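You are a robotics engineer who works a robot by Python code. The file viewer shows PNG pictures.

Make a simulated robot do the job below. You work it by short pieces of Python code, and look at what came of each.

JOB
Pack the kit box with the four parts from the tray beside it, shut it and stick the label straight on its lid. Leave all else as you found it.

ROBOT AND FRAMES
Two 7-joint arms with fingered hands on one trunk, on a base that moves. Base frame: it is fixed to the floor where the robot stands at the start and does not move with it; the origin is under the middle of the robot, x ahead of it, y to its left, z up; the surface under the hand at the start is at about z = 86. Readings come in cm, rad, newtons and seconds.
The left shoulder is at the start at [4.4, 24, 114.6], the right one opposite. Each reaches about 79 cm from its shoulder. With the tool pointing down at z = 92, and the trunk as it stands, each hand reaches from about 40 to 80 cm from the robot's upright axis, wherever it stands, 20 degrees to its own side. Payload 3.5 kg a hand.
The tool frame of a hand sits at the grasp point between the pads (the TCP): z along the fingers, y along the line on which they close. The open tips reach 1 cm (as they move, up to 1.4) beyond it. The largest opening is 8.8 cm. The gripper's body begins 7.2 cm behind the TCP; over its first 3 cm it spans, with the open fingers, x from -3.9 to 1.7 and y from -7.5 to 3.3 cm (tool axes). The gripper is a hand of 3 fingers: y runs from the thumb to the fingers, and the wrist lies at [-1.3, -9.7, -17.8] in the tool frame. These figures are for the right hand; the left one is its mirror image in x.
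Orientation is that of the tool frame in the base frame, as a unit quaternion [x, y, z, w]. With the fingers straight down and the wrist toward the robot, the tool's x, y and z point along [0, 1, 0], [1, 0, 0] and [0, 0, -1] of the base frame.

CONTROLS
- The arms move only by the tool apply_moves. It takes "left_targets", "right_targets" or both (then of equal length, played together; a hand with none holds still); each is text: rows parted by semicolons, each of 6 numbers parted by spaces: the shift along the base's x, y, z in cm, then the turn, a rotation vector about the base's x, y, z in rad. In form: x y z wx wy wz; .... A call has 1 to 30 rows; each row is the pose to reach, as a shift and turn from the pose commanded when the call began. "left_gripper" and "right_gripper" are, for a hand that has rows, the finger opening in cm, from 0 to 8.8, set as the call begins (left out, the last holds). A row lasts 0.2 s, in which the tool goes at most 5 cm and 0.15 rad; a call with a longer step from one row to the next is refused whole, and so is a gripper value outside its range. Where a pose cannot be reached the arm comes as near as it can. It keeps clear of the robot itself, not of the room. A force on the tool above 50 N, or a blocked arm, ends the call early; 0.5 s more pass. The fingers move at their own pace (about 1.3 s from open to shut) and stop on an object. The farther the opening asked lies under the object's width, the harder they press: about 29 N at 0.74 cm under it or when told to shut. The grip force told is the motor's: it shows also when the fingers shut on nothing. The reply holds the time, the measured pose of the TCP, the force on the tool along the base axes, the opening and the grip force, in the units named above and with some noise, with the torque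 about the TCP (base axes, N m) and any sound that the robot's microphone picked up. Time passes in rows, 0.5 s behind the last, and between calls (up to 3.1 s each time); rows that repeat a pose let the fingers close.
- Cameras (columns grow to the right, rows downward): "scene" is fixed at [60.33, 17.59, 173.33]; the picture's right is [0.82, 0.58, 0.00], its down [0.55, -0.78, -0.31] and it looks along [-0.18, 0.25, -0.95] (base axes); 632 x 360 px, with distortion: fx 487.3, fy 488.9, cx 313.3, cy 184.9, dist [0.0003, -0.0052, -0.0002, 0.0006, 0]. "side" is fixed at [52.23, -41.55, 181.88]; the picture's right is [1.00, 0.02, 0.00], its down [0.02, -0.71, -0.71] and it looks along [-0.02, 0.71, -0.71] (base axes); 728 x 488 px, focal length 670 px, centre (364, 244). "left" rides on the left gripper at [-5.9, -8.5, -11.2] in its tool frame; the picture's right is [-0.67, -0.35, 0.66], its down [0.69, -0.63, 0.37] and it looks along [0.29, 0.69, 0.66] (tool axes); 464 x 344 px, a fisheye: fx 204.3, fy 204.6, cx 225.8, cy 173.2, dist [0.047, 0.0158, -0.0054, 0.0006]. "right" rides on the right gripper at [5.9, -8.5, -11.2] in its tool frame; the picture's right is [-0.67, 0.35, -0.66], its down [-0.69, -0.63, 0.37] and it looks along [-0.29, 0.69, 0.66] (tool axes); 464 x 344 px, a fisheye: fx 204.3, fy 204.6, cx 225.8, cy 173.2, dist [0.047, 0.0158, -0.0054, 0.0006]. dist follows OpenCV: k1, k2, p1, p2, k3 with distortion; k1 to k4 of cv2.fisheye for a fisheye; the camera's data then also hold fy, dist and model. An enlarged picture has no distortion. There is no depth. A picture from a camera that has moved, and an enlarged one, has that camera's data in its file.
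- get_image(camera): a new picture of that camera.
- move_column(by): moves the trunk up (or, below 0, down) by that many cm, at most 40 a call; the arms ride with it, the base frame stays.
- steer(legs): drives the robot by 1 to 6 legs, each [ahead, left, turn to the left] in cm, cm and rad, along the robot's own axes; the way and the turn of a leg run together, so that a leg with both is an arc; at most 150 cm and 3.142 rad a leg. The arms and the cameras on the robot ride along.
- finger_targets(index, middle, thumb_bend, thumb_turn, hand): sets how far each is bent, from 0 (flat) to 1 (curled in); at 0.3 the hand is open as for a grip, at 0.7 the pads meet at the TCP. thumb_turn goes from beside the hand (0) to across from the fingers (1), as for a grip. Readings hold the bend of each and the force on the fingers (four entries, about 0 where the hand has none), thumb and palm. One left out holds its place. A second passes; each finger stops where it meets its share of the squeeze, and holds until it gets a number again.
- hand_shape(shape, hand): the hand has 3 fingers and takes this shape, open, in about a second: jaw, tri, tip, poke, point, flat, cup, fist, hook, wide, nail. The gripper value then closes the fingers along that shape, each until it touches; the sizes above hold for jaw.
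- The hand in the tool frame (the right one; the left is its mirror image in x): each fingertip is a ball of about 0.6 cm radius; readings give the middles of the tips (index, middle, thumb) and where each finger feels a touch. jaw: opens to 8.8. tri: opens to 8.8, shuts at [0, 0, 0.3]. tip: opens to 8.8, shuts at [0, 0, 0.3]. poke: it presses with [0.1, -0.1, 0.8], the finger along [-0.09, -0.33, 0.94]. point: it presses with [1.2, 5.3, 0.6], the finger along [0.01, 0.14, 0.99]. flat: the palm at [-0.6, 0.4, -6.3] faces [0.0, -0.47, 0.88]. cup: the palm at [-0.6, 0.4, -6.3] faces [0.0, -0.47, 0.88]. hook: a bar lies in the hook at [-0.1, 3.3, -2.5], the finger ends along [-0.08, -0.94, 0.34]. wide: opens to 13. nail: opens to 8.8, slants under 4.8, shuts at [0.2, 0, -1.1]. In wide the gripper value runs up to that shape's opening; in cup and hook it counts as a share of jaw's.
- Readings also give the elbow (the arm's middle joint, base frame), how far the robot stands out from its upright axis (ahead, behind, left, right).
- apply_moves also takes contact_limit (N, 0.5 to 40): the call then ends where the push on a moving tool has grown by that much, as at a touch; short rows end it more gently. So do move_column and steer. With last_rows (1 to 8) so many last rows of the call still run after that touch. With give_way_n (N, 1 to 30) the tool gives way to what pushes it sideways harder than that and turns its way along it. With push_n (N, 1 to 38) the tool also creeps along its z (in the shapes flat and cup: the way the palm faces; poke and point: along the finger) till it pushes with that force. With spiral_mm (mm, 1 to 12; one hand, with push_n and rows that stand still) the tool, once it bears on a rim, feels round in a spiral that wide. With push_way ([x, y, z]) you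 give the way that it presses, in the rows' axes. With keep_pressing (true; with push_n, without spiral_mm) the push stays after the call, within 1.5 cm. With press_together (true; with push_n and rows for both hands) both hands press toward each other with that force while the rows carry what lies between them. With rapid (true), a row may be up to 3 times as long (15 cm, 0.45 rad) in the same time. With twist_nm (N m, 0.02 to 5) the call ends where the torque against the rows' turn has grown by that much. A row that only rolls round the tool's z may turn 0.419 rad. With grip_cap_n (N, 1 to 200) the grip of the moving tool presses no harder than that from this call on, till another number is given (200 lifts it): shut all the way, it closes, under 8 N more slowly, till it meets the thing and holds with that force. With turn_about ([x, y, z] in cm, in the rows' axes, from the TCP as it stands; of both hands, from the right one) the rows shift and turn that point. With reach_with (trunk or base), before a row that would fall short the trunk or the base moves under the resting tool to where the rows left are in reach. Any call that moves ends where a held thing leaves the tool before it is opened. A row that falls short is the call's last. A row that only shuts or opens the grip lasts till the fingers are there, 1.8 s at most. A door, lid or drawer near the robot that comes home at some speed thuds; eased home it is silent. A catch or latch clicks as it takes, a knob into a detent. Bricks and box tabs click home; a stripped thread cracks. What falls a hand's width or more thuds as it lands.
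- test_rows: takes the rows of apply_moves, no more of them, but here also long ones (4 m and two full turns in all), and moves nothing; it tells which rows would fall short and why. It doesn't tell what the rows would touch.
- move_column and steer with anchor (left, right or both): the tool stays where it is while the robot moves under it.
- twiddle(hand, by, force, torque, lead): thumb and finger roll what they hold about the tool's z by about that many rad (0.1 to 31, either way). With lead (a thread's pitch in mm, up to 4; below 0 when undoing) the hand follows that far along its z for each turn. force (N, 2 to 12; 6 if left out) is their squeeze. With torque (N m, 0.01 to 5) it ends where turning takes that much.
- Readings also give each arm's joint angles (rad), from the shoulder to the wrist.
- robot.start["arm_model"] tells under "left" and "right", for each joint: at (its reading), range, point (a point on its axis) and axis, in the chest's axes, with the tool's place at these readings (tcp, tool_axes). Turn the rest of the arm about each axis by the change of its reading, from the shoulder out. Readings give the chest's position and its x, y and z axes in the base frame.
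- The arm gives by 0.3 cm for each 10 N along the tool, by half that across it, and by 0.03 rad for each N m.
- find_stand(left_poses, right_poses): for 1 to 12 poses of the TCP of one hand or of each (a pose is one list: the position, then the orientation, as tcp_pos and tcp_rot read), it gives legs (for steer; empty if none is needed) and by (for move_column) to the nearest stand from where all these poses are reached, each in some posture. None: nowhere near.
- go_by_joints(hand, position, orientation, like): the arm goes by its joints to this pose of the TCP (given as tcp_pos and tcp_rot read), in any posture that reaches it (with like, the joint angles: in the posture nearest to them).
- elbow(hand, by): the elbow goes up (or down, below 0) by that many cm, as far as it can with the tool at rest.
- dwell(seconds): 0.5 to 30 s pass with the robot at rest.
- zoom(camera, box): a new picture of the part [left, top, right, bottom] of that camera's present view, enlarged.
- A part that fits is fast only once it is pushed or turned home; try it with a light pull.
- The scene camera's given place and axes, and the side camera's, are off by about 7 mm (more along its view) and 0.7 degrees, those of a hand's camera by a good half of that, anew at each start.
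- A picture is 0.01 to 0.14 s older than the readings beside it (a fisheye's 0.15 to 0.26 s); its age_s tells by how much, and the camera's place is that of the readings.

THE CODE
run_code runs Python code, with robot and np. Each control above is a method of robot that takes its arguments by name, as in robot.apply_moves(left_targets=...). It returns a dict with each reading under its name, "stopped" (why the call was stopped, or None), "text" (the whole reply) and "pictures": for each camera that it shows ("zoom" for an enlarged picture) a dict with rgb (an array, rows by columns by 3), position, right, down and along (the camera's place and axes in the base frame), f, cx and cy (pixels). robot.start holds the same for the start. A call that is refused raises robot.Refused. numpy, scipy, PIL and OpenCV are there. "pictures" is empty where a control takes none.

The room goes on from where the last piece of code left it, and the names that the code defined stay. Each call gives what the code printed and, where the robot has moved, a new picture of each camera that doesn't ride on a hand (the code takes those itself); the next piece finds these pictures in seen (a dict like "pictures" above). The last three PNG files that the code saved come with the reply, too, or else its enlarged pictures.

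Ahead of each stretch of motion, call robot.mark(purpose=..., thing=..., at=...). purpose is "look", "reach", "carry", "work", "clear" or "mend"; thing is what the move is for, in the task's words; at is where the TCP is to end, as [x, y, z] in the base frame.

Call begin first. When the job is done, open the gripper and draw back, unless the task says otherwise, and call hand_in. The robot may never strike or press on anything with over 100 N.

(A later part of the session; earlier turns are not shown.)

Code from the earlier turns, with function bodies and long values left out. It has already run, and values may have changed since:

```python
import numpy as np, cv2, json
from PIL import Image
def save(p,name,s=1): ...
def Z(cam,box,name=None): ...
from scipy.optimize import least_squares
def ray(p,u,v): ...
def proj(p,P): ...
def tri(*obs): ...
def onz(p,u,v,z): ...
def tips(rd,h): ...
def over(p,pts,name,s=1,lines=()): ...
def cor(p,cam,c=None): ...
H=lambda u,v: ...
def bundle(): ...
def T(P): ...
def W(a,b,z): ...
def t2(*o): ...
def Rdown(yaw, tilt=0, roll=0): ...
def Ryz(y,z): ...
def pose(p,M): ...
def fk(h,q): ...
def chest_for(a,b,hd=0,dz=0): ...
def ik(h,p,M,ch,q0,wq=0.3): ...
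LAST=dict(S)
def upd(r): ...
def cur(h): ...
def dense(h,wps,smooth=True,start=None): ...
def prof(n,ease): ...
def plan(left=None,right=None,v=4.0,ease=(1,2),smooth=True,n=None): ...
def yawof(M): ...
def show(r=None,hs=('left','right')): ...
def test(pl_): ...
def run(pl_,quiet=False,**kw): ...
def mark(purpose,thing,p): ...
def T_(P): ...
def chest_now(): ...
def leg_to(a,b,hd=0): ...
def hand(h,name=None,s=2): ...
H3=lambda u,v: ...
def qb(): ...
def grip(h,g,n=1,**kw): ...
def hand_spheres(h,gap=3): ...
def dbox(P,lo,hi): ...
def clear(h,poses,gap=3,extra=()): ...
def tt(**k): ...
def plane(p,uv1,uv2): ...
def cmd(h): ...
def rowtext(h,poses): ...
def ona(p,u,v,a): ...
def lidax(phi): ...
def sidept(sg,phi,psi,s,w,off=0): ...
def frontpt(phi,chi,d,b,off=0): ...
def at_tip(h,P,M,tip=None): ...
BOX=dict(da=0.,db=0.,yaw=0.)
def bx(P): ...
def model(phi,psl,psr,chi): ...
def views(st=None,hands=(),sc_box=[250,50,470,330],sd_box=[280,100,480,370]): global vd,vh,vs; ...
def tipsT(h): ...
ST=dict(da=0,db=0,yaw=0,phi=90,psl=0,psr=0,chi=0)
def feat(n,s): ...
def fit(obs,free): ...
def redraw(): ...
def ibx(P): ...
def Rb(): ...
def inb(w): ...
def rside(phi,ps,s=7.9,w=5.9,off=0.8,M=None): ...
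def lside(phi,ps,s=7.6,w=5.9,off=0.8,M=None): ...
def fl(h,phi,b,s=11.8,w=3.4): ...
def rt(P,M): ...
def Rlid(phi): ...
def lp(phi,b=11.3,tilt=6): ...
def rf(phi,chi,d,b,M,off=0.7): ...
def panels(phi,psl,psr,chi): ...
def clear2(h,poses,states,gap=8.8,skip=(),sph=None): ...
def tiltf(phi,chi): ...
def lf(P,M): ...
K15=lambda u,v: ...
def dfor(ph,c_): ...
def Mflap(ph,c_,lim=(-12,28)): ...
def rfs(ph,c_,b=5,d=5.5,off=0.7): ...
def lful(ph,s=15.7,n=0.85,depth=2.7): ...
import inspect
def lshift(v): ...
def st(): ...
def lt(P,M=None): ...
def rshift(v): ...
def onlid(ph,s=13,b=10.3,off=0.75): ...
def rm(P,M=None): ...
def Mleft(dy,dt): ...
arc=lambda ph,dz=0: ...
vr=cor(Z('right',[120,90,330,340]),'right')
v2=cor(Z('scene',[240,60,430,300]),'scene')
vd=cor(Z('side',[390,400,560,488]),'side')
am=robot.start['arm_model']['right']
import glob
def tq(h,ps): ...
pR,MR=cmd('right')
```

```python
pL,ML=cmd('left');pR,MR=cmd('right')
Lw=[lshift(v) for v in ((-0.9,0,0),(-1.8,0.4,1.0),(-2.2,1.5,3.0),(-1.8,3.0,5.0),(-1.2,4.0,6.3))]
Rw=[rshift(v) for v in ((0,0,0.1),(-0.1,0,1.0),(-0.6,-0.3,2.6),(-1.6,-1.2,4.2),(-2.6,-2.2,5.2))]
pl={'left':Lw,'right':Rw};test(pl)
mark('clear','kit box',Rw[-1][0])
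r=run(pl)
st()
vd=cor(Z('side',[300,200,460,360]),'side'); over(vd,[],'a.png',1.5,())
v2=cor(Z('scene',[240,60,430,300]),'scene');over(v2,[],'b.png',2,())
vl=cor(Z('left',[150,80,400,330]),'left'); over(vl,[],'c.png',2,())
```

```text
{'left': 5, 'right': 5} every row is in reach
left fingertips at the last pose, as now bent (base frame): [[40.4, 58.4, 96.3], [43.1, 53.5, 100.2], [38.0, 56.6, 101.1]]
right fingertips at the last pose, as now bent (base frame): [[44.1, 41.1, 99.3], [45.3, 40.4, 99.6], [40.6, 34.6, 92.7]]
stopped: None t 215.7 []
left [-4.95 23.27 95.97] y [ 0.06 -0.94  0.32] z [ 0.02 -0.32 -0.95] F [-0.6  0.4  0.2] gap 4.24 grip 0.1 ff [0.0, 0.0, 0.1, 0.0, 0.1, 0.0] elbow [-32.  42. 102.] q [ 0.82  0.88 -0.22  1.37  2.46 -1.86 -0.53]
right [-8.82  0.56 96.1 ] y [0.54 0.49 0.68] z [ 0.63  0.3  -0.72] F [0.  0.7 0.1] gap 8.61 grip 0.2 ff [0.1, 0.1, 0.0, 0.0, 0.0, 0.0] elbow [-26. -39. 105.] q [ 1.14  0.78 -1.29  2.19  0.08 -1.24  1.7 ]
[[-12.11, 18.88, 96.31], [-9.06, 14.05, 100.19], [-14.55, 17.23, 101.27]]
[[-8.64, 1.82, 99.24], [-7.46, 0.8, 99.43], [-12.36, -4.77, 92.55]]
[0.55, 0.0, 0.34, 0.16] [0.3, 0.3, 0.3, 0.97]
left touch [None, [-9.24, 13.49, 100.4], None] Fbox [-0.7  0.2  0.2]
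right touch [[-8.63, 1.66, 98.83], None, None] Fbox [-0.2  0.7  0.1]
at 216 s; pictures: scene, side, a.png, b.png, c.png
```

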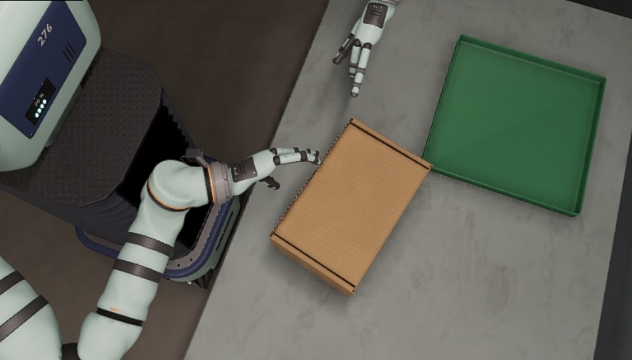

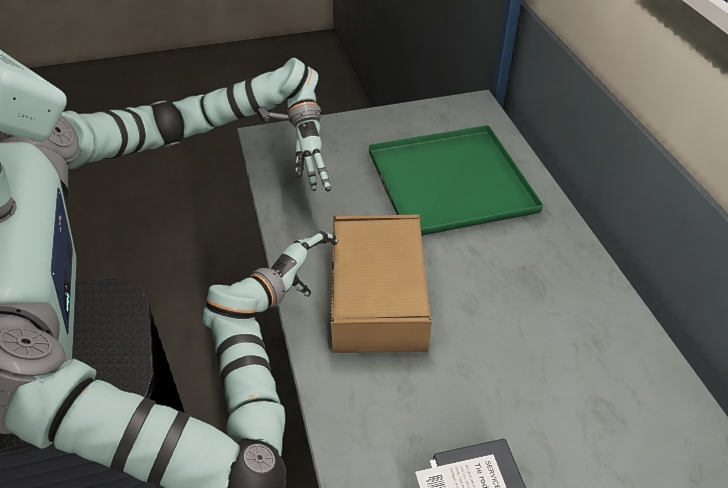

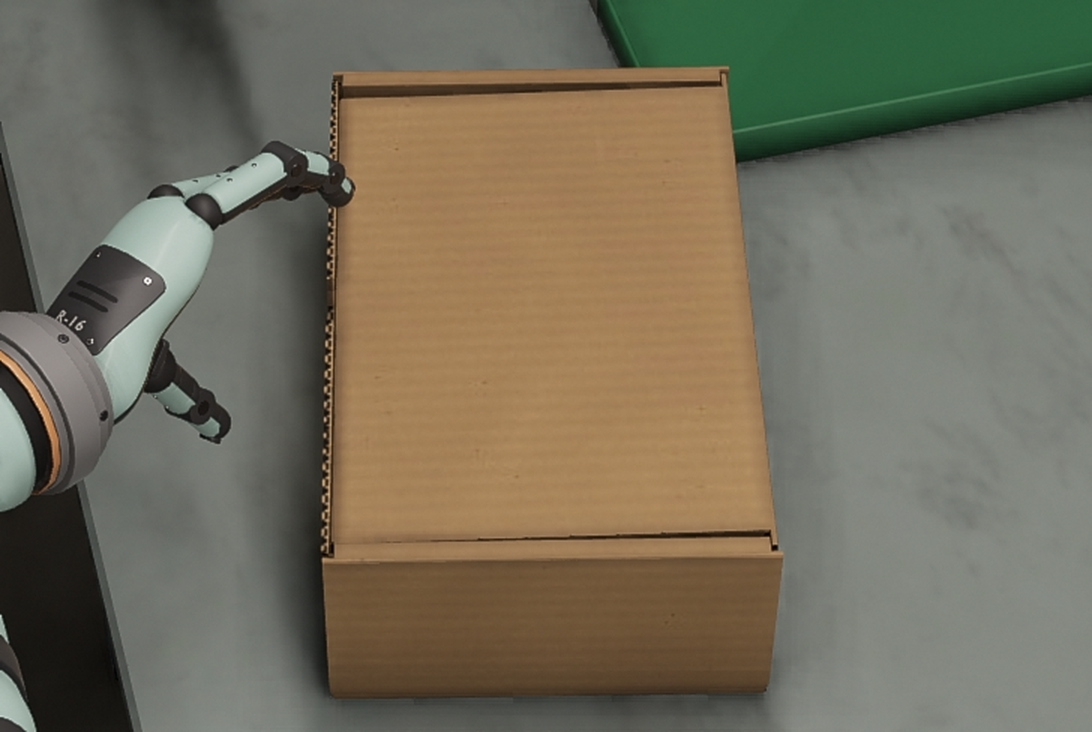

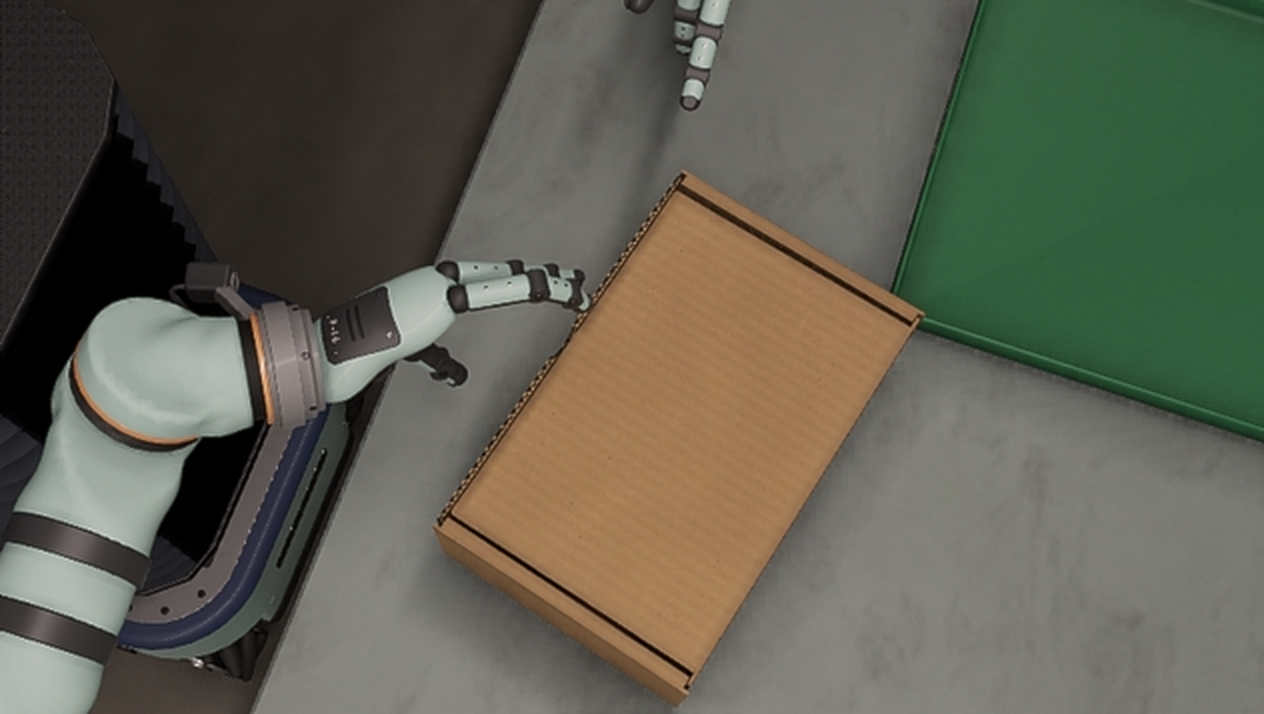

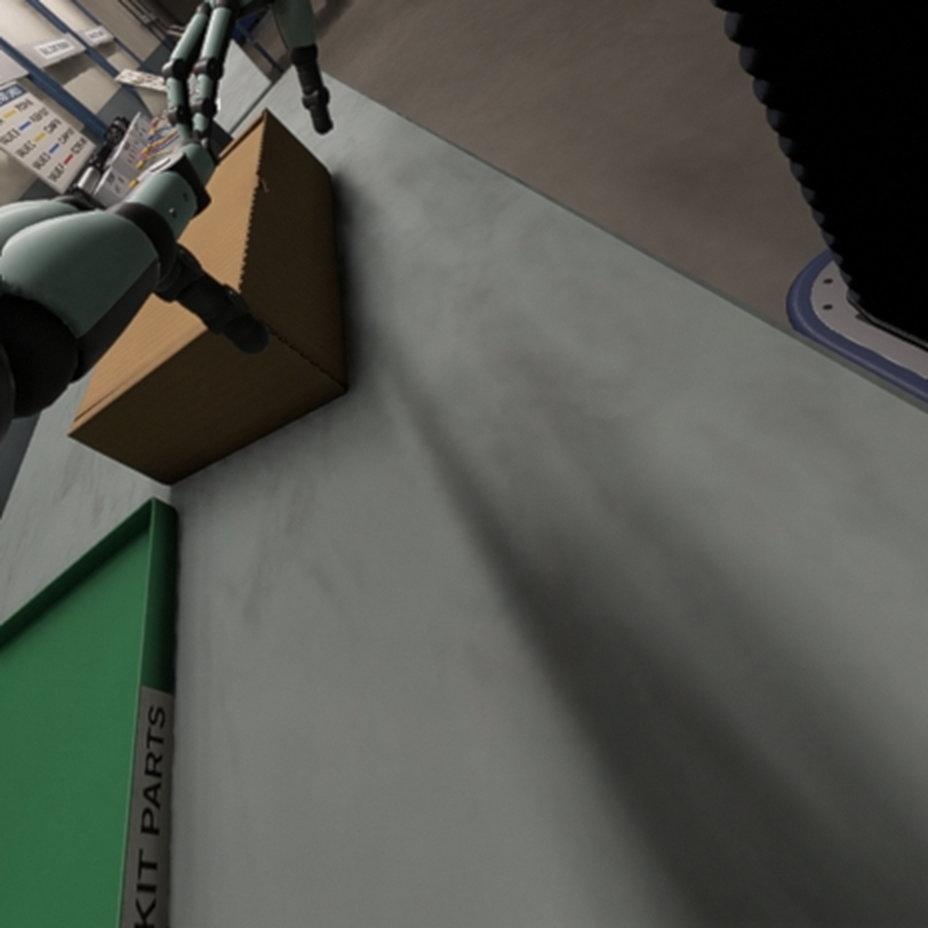

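```python
ST.update(phi=-1.3,chi=90)
Mp=Rdown(-2.5,65)
way=[(np.array([-12.0,-10,99.3]),Rdown(30,50)),(np.array([-11.5,-28,98.5]),Rdown(10,60)),(np.array([-9.6,-40,95.2]),Mp),(np.array([-7.2,-42.4,93.9]),Mp)]
pl=plan(right=way,v=4.4);test(pl)
clear2('right',pl['right'],[(-1,88,88,90)]*len(pl['right']),gap=8.8)
clear2('right',pl['right'],[(-1,88,88,90)]*len(pl['right']),gap=3)
mark('reach','label',way[-1][0])
r=run(pl,right_gripper=3.0)
print(tipsT('right').round(2))
vd=cor(Z('side',[350,400,530,488]),'side'); 
LC=[(-4.04,-38.73,93.75),(7.35,-39.2,93.75),(7.02,-46.8,93.75),(-4.33,-46.36,93.75)]
over(vd,[W(*t) for t in tipsT('right')],'a.png',1.5,[[W(*c) for c in LC]])
vr=cor(hand('right'),'right'); over(vr,[W(*t) for t in tipsT('right')],'b.png',2,[[W(*c) for c in LC]])
```

```text
{'right': 12} every row is in reach
right fingertips at the last pose, as now bent (base frame): [[58.3, -1.9, 98.3], [58.8, -3.3, 98.3], [54.2, -3.4, 89.2]]
{'front': (4.1, 0, 2), 'lid': (4.2, 0, 2), 'L': (12.7, 0, 0), 'R': (5.6, 1, 2), 'box': (3.7, 0, 2), 'table': (1.4, 11, 11)}
{'front': (3.0, 0, 2), 'lid': (3.0, 0, 2), 'L': (13.7, 0, 0), 'R': (5.0, 2, 2), 'box': (2.6, 0, 2), 'table': (1.4, 11, 11)}
stopped: None t 219.2 []
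right [ -7.36 -42.3   93.87] y [ 0.42 -0.02  0.91] z [ 0.9  -0.04 -0.42] F [-0.1  0.   0.7] gap 2.96 grip 0.0 ff [0.0, 0.1, 0.0, 0.0, 0.1, 0.1] elbow [-46. -55. 111.] q [ 0.4   1.53 -1.    2.   -0.77 -1.32  2.87]
Traceback (most recent call last):
  File "code119", line 9, in <module>
    print(tipsT('right').round(2))
          ^^^^^^^^^^^^^^^^^^^^
AttributeError: 'list' object has no attribute 'round'. Did you mean: 'count'?
at 219 s; pictures: scene, side
```

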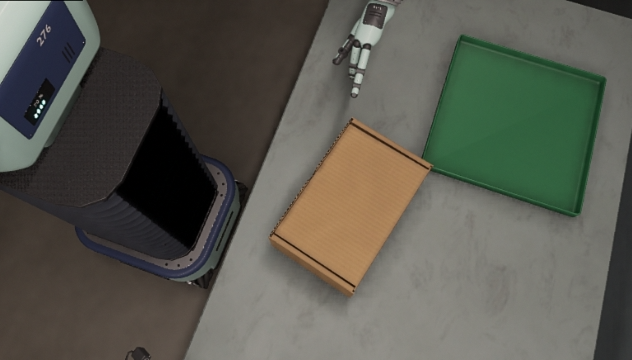

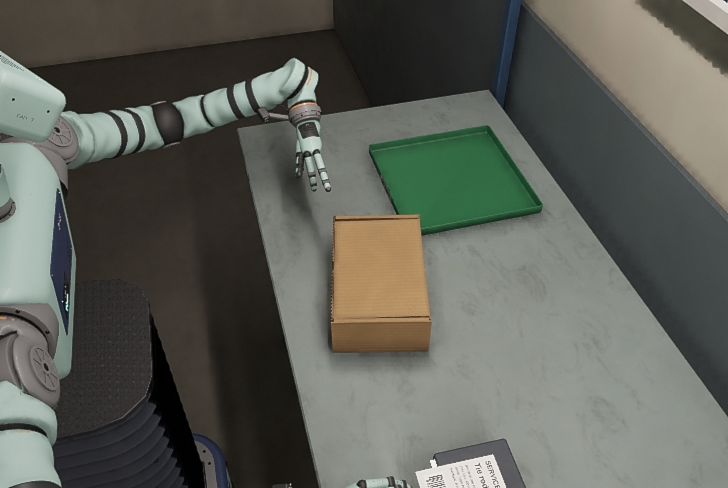

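```python
print(np.array(tipsT('right')).round(2))
vd=cor(Z('side',[370,430,490,488]),'side'); 
LC=[(-4.04,-38.73,93.75),(7.35,-39.2,93.75),(7.02,-46.8,93.75),(-4.33,-46.36,93.75)]
over(vd,[W(*t) for t in tipsT('right')],'a.png',1.5,[[W(*c) for c in LC]])
vr=cor(hand('right'),'right'); over(vr,[W(*t) for t in tipsT('right')],'b.png',2,[[W(*c) for c in LC]])
vr2=cor(Z('right',[130,110,290,270]),'right'); over(vr2,[W(*t) for t in tipsT('right')],'c.png',2,[[W(*c) for c in LC]])
```

```text
[[ -6.19 -41.9   95.46]
 [ -6.25 -43.29  95.6 ]
 [ -8.18 -42.3   91.89]]
at 219 s; pictures: a.png, b.png, c.png
```

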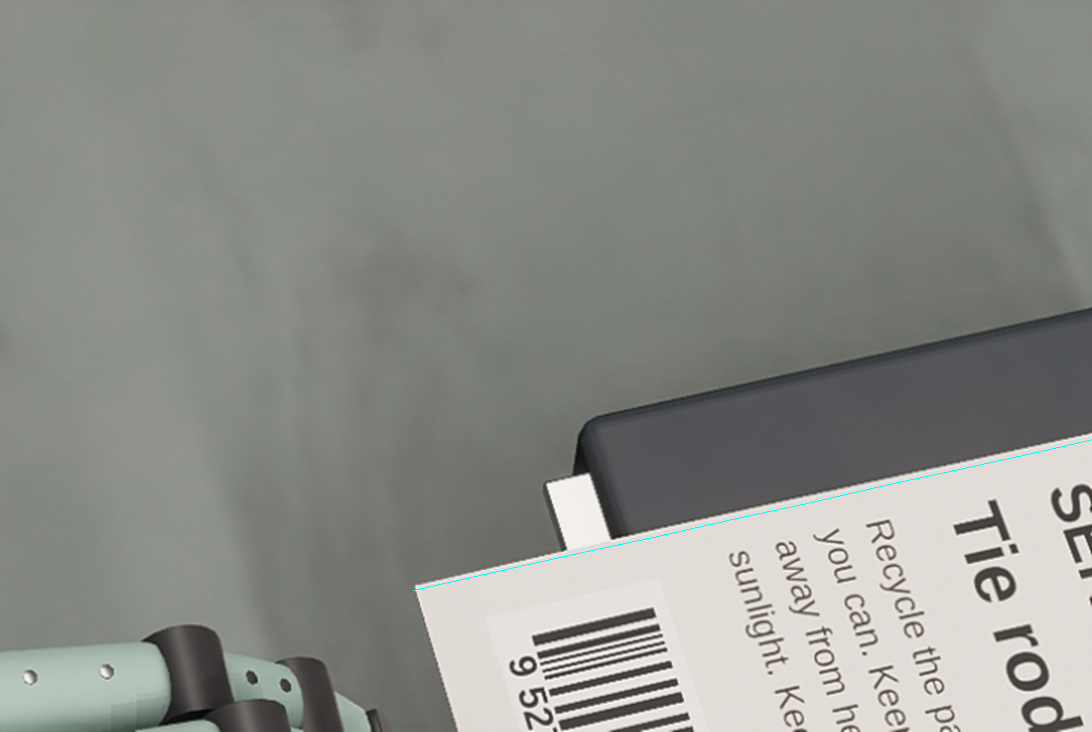

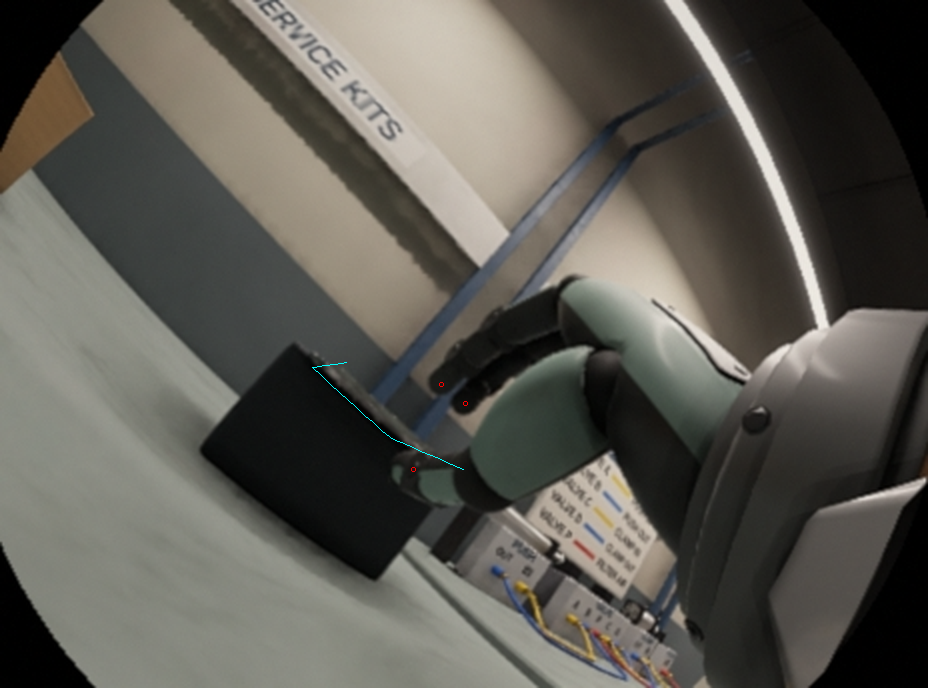

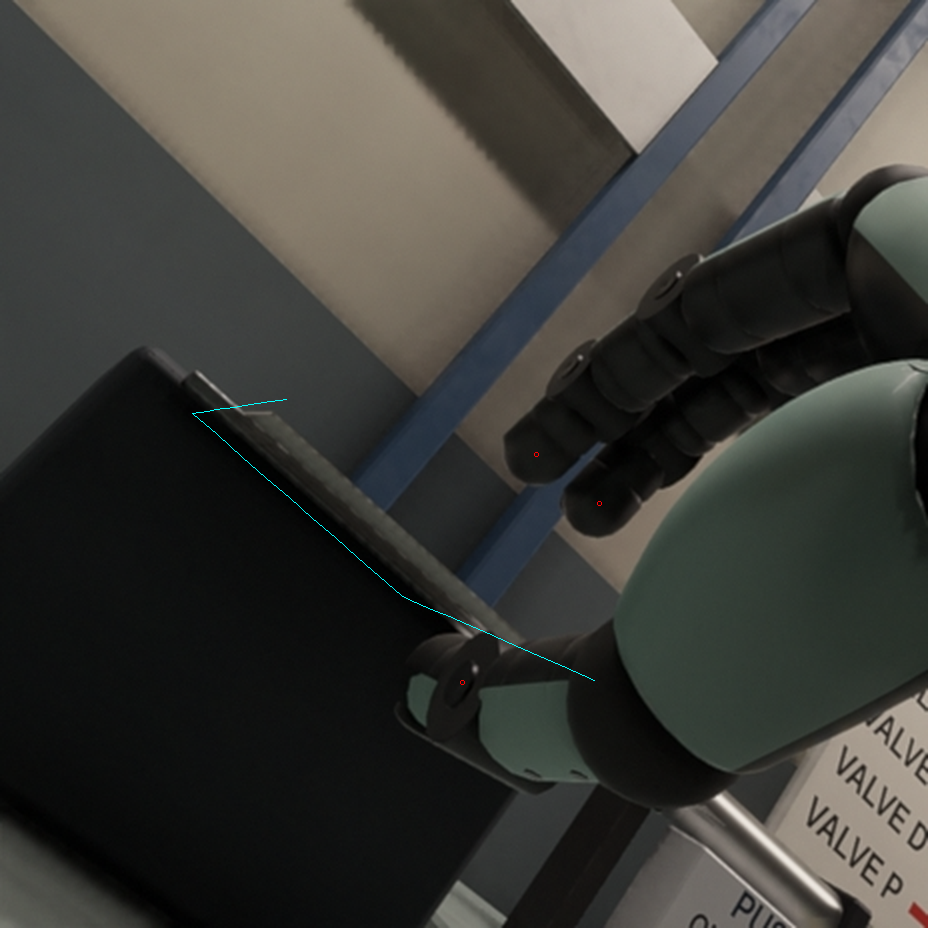

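```python
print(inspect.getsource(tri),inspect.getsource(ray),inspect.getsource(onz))
def px(uv,k): return (np.array(uv,float)+.5)/k-.5
def tri2(obs):
    f=lambda x: np.concatenate([proj(p,W(*x))-px(uv,k) for p,k,uv in obs])
    r=least_squares(f,np.array([-4,-39,93.7]));return r.x.round(2),r.fun.round(1)
print('corner',tri2([(vd,1.5,(415,586)),(vr2,2,(273,412))]))
print('plate',tri2([(vd,1.5,(545,483)),(vr2,2,(197,372))]))
```

```text
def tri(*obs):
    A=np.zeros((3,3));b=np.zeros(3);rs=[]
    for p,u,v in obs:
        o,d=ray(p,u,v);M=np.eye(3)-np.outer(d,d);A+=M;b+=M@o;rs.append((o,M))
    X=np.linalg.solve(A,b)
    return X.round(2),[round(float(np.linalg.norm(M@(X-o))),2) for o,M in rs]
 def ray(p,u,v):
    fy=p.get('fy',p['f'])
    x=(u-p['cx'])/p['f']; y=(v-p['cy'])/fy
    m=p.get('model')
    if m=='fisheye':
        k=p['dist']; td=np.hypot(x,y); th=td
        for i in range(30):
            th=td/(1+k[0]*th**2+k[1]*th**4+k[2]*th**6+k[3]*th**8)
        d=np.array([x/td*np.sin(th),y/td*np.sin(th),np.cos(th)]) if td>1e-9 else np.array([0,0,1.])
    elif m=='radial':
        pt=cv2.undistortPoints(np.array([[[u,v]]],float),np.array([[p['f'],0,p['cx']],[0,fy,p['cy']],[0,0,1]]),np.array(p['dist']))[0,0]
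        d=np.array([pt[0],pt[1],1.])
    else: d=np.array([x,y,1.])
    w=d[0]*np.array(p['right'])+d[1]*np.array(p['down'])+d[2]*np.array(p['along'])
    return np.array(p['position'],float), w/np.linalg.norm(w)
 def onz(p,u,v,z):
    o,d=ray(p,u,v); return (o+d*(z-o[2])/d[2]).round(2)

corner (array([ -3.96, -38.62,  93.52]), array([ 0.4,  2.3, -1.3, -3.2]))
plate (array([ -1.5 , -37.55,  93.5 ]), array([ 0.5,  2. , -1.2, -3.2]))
at 219 s; pictures: none, as the robot has not moved
```

```python
tgt=np.array([-3.15,-42.35,93.67])
pl=plan(right=[(tgt,Mp)],v=2.0,ease=(0,2));test(pl)
mark('reach','label',tgt)
r=run(pl)
print(np.array(tipsT('right')).round(2))
r=grip('right',0,3,grip_cap_n=12)
print(np.array(tipsT('right')).round(2),LAST['right_touch'],LAST['right_bend'])
vd=cor(Z('side',[390,420,530,488]),'side'); 
over(vd,[W(*t) for t in tipsT('right')],'a.png',1.5,[[W(*c) for c in LC]])
vr2=cor(Z('right',[120,110,280,270]),'right'); over(vr2,[W(*t) for t in tipsT('right')],'c.png',2,())
```

```text
{'right': 4} every row is in reach
right fingertips at the last pose, as now bent (base frame): [[61.1, -1.0, 95.3], [61.5, -2.4, 95.4], [59.4, -1.9, 91.6]]
stopped: None t 220.3 []
right [ -3.14 -42.41  93.68] y [ 0.42 -0.02  0.91] z [ 0.91 -0.04 -0.42] F [ 0.4 -1.8  0.3] gap 2.96 grip 0.1 ff [0.0, 0.1, 0.0, 0.0, 0.0, 0.1] elbow [-44. -54. 110.] q [ 0.49  1.44 -1.    1.87 -0.8  -1.2   2.82]
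[[ -1.98 -42.    95.27]
 [ -2.03 -43.39  95.41]
 [ -3.95 -42.42  91.7 ]]
stopped: None t 222.4 []
right [ -3.23 -42.36  93.74] y [ 0.42 -0.02  0.91] z [ 0.91 -0.04 -0.42] F [ 1.6 -1.1  4.1] gap 0.01 grip 11.9 ff [9.4, 4.4, 0.0, 0.0, 10.2, 0.1] elbow [-44. -54. 110.] q [ 0.49  1.44 -0.99  1.87 -0.8  -1.21  2.82]
[[ -2.65 -42.15  93.85]
 [ -2.82 -43.24  93.95]
 [ -3.33 -42.33  93.14]] [[0.26, 0.02, 0.46], [-1.05, 0.07, 0.66], [0.03, -0.31, -0.21]] [0.69, 0.71, 0.69, 1.0]
at 222 s; pictures: scene, side, a.png, c.png
```

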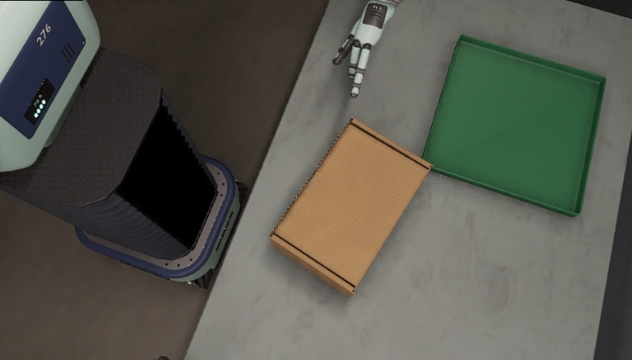

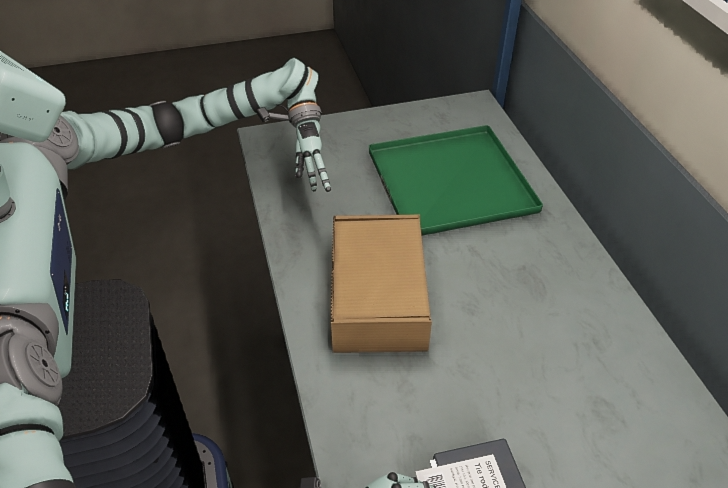

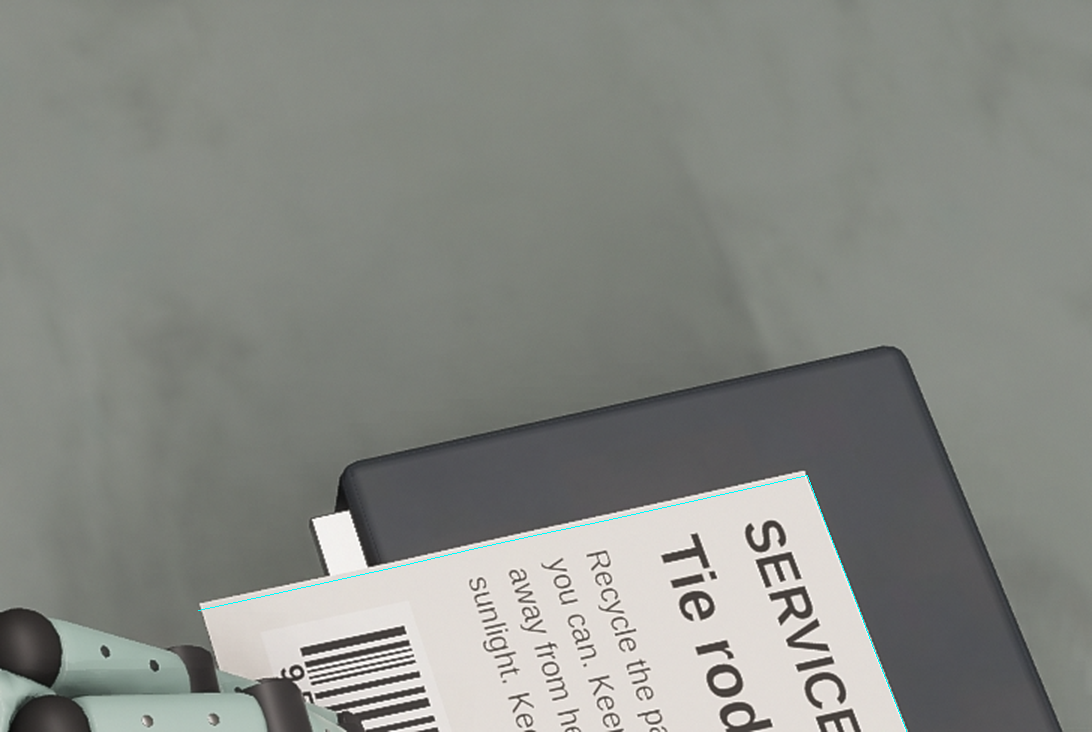

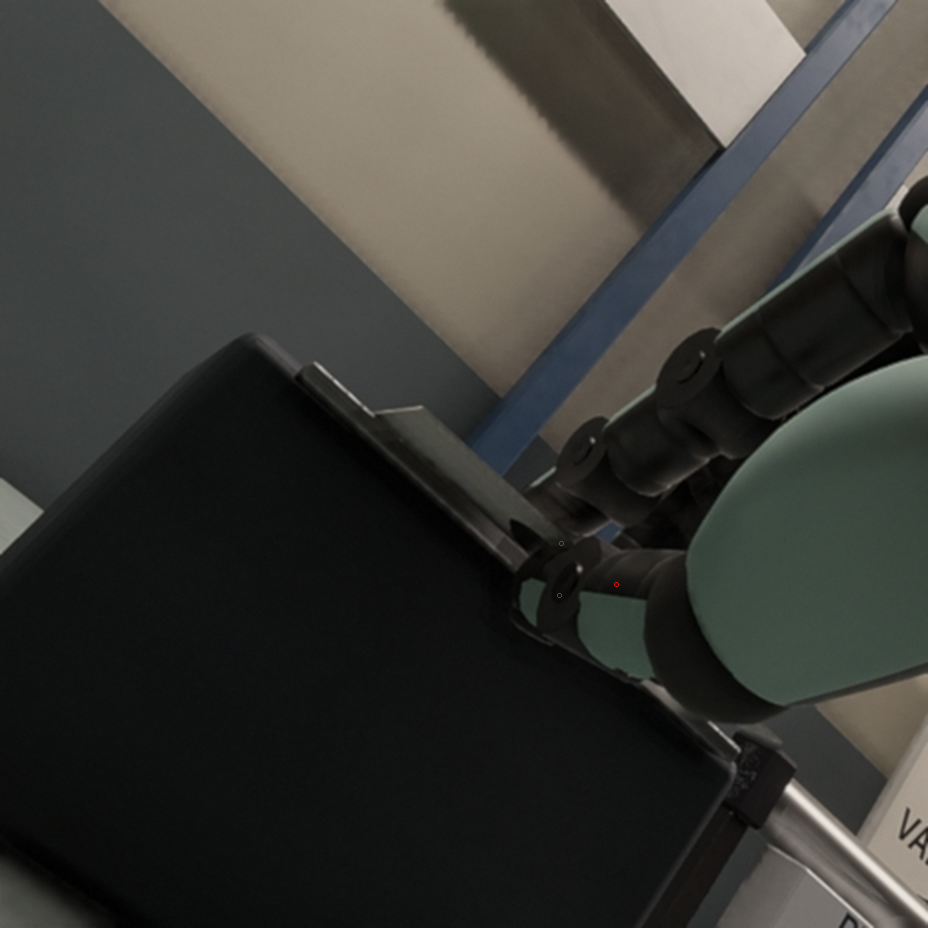

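```python
pR,MR=cmd('right')
ps=[(pR+np.array(v),MR) for v in ((0,0,0.4),(0,0,1.0),(0.05,0,1.8),(0.1,0,2.6),(0.15,0,3.2))]
mark('work','label',ps[-1][0])
r=run({'right':ps})
print(np.array(tipsT('right')).round(2),LAST['right_touch'],LAST['right_bend'])
vd=cor(Z('side',[390,420,530,488]),'side'); 
over(vd,[],'a.png',1.5,[[W(*c) for c in LC]])
vr2=cor(Z('right',[90,110,280,300]),'right'); over(vr2,[],'c.png',2,())
```

```text
stopped: None t 223.9 []
right [ -2.98 -42.42  96.77] y [ 0.42 -0.02  0.91] z [ 0.9  -0.04 -0.42] F [ 0.6 -0.1  0.5] gap 0.01 grip 12.3 ff [7.0, 2.9, 0.0, 0.1, 10.1, 0.1] elbow [-44. -55. 112.] q [ 0.54  1.52 -0.99  1.94 -0.72 -1.18  2.79]
[[ -2.62 -42.15  96.88]
 [ -2.56 -43.36  96.91]
 [ -3.01 -42.46  96.2 ]] [[0.3, -0.11, 0.24], [-0.85, -0.02, 0.21], [0.02, -0.03, 0.26]] [0.7, 0.71, 0.7, 1.0]
at 224 s; pictures: scene, side, a.png, c.png
```

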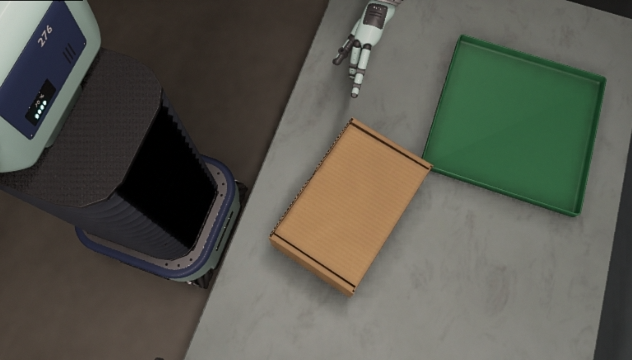

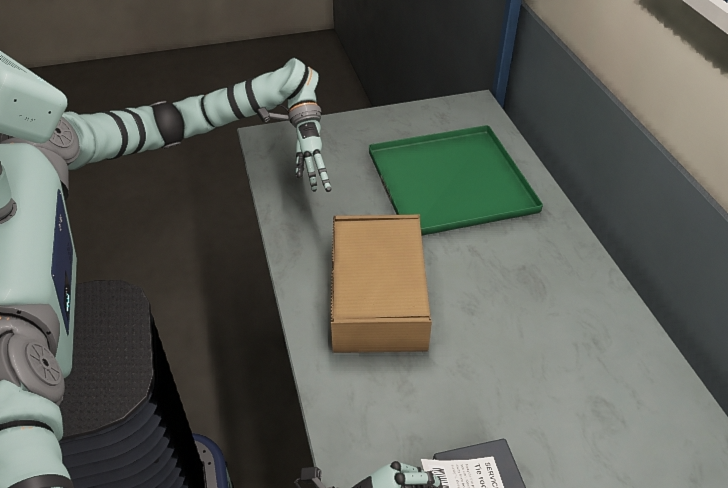

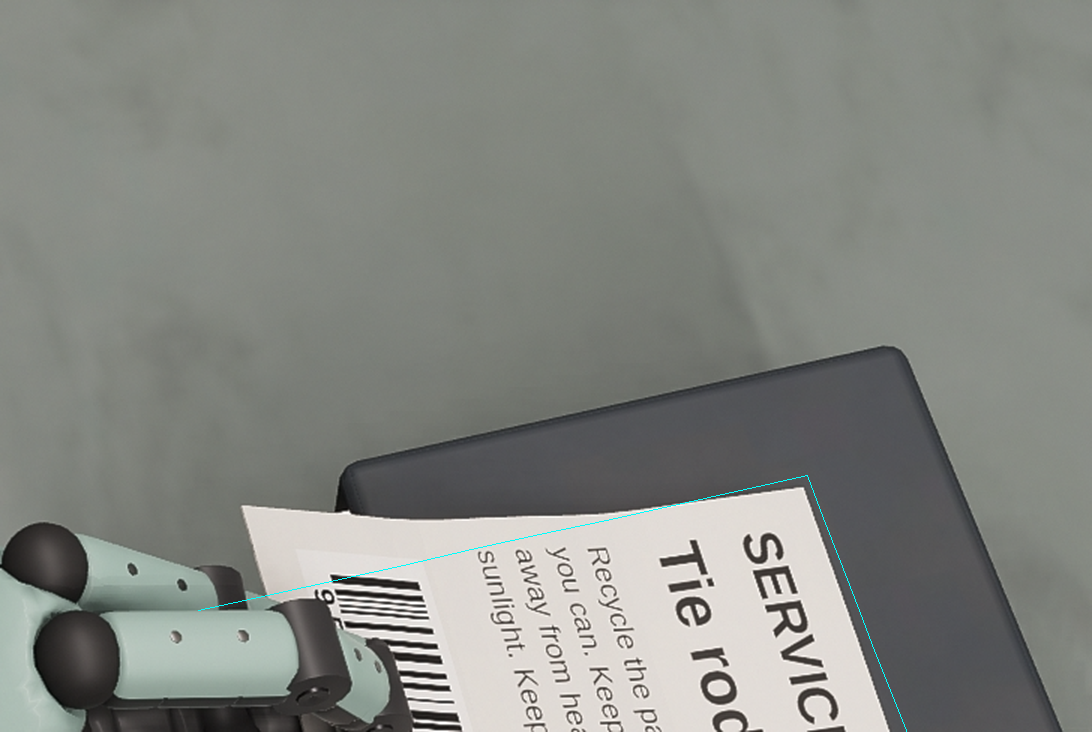

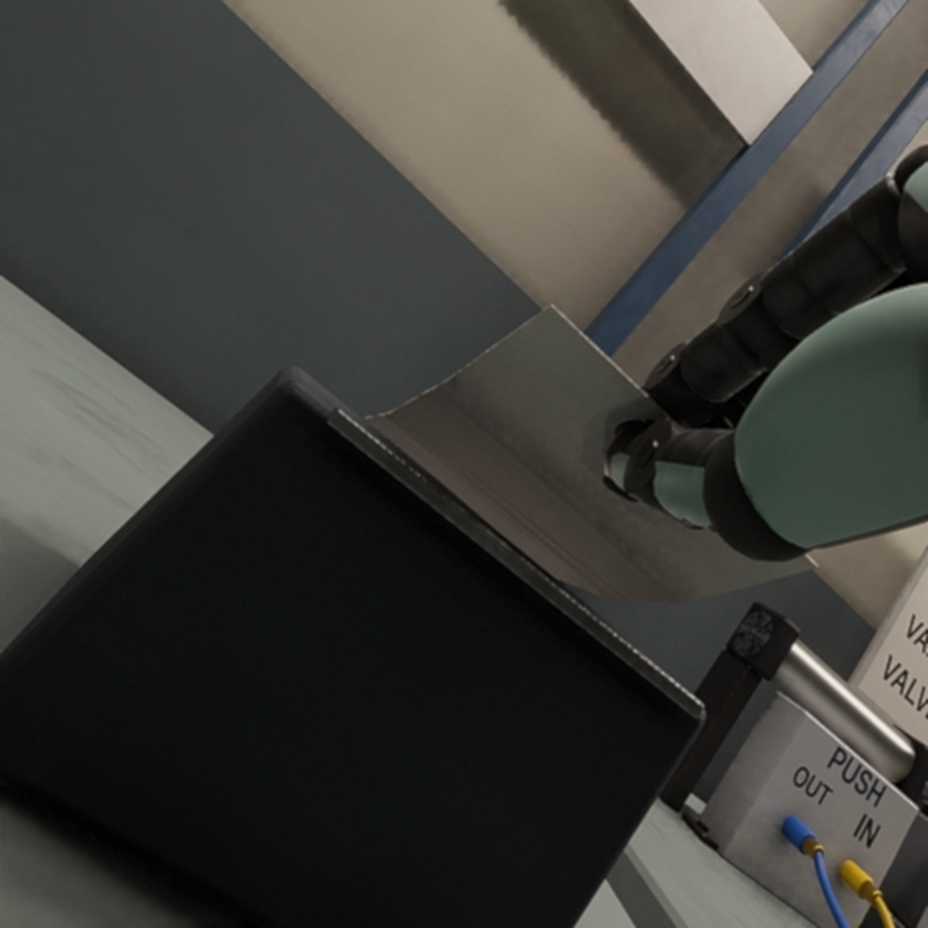

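```python
pR,MR=cmd('right');pL,ML=cmd('left')
Mq=Rdown(BOX['yaw'],75)
end=bx(np.array([-3.0,0,105.5]))
way=[(pR+np.array([0.3,0.5,4.5]),MR),(pR+np.array([0.2,4,8.5]),Rdown(-3,68)),(np.array([-2.5,-22,106.3]),Rdown(-8,74)),(end,Mq)]
MLw=Rdown(-70,22)
lw=[lt((-3.0,14.5,101.5),MLw)]
pl=plan(right=way,left=lw,v=4.0,ease=(2,3));test(pl)
q=np.array(LAST['right_joint angles']);ch=chest_now()
for p,M in pl['right']:
    q,e,pts=ik('right',p,M,ch,q);print(p.round(1),q.round(2),round(e,2),pts[3].round(0))
print(tq('right',pl['right']+[(bx(np.array([-2,0,101.])),Mq),(bx(np.array([-4.2,0,96.3])),Rdown(BOX['yaw'],65)),(bx(np.array([-9,0,96.3])),Rdown(BOX['yaw'],65))]))
print(tq('left',lw+[lt((4.5,-1,95.0),MLw),lt((-5,-1,94.6),MLw)]))
```

```text
{'left': 15, 'right': 15} every row is in reach
left fingertips at the last pose, as now bent (base frame): [[45.3, 57.8, 97.3], [49.6, 54.2, 101.6], [43.3, 55.5, 102.2]]
right fingertips at the last pose, as now bent (base frame): [[50.3, 40.0, 105.7], [50.4, 38.8, 105.7], [50.0, 39.7, 104.9]]
[ -2.9 -42.4  98.1] [ 0.55  1.55 -0.98  1.96 -0.69 -1.17  2.76] 0.0 [-44. -55. 112.]
[ -2.7 -42.  100.6] [ 0.58  1.6  -0.96  2.02 -0.62 -1.15  2.72] 0.0 [-44. -55. 114.]
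[ -2.7 -40.3 104.1] [ 0.63  1.63 -0.93  2.1  -0.52 -1.18  2.64] 0.0 [-44. -55. 115.]
[ -2.8 -36.8 105.6] [ 0.67  1.56 -0.91  2.17 -0.43 -1.27  2.52] 0.0 [-43. -55. 114.]
[ -2.7 -32.9 106. ] [ 0.72  1.43 -0.92  2.21 -0.35 -1.39  2.39] 0.0 [-41. -54. 111.]
[ -2.7 -29.  106.2] [ 0.77  1.29 -0.93  2.23 -0.31 -1.51  2.27] 0.0 [-38. -52. 108.]
[ -2.6 -25.1 106.3] [ 0.81  1.14 -0.96  2.23 -0.3  -1.61  2.18] 0.0 [-35. -49. 105.]
[ -2.5 -21.1 106.3] [ 0.85  0.98 -0.99  2.19 -0.31 -1.71  2.11] 0.0 [-33. -46. 102.]
[ -2.3 -17.2 106.3] [ 0.9   0.83 -1.01  2.14 -0.31 -1.79  2.05] 0.0 [-31. -43. 100.]
[ -2.2 -13.3 106.2] [ 0.94  0.68 -1.03  2.07 -0.32 -1.86  2.  ] 0.0 [-29. -39.  99.]
[ -1.9  -9.4 106.1] [ 0.98  0.54 -1.06  1.98 -0.33 -1.91  1.98] 0.0 [-27. -34.  98.]
[ -1.7  -5.5 105.9] [ 1.02  0.4  -1.07  1.86 -0.35 -1.96  1.98] 0.0 [-27. -30.  97.]
[ -1.5  -2.6 105.7] [ 1.05  0.3  -1.08  1.75 -0.37 -1.98  1.98] 0.0 [-26. -27.  97.]
[ -1.3  -0.6 105.6] [ 1.07  0.24 -1.09  1.68 -0.38 -1.99  1.99] 0.0 [-26. -25.  97.]
[ -1.3   0.3 105.5] [ 1.08  0.2  -1.09  1.64 -0.38 -2.    2.  ] 0.0 [-26. -24.  97.]
every row is in reach
every row is in reach
at 224 s; pictures: scene, side
```

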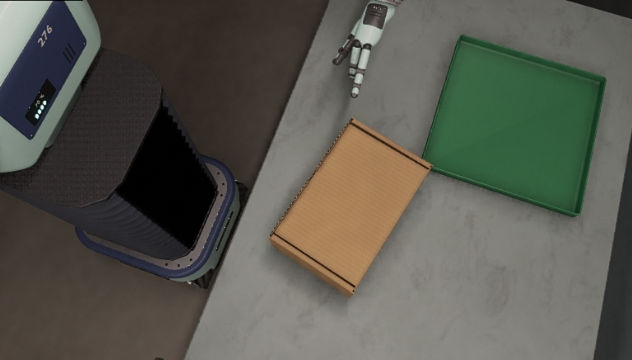

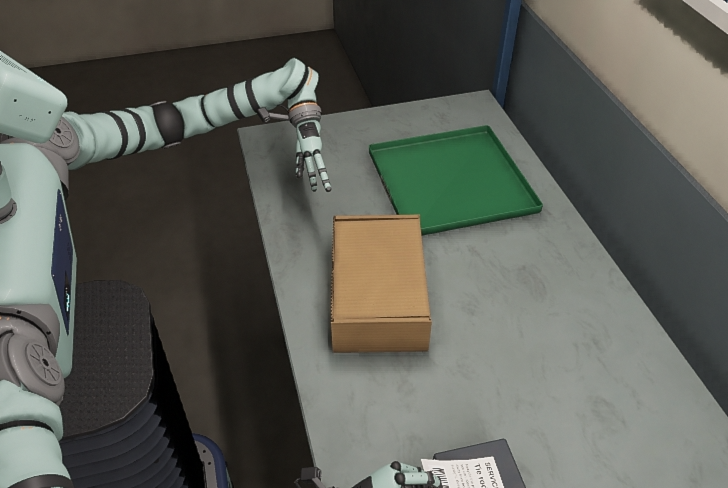

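```python
mark('carry','label',end)
r=run(pl,left_gripper=8.8)
st()
vd=cor(Z('side',[300,180,460,360]),'side'); over(vd,[],'a.png',1.5,())
v2=cor(Z('scene',[260,90,440,300]),'scene');over(v2,[],'b.png',2,())
vl=cor(hand('left'),'left');vr=cor(hand('right'),'right')
Image.fromarray(np.hstack([np.array(Image.fromarray(v['rgb']).resize((696,516))) for v in (vl,vr)])).save('c.png')
```

```text
stopped: None t 228.1 []
left [-1.01 21.17 96.72] y [ 0.31 -0.87  0.37] z [ 0.13 -0.35 -0.93] F [-0.3 -1.4  0. ] gap 0.0 grip 0.0 ff [0.0, 0.0, 0.0, 0.1, 0.1, 0.0] elbow [-32.  41. 100.] q [ 0.8   0.82 -0.17  1.45  2.16 -1.56 -0.43]
right [ -1.35   0.23 105.51] y [ 0.25 -0.06  0.97] z [ 0.94 -0.24 -0.25] F [-0.5  0.   0.2] gap 0.01 grip 12.4 ff [6.0, 3.8, 0.0, 0.0, 9.4, 0.1] elbow [-26. -24.  97.] q [ 1.06  0.22 -1.08  1.67 -0.41 -1.98  1.99]
[[-4.94, 14.13, 101.27], [-2.92, 14.28, 101.56], [-9.25, 15.84, 102.1]]
[[-2.72, 0.25, 105.65], [-2.69, -0.99, 105.86], [-3.06, -0.24, 105.02]]
[0.01, 0.0, 0.7, 0.0] [0.7, 0.71, 0.69, 1.0]
left touch [None, [-3.0, 13.83, 101.57], None] Fbox [ 0.1 -1.4  0. ]
right touch [[-2.77, 0.29, 105.4], [-2.83, -0.99, 105.46], [-2.92, -0.28, 105.35]] Fbox [-0.5 -0.1  0.2]
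at 228 s; pictures: scene, side, a.png, b.png, c.png
```

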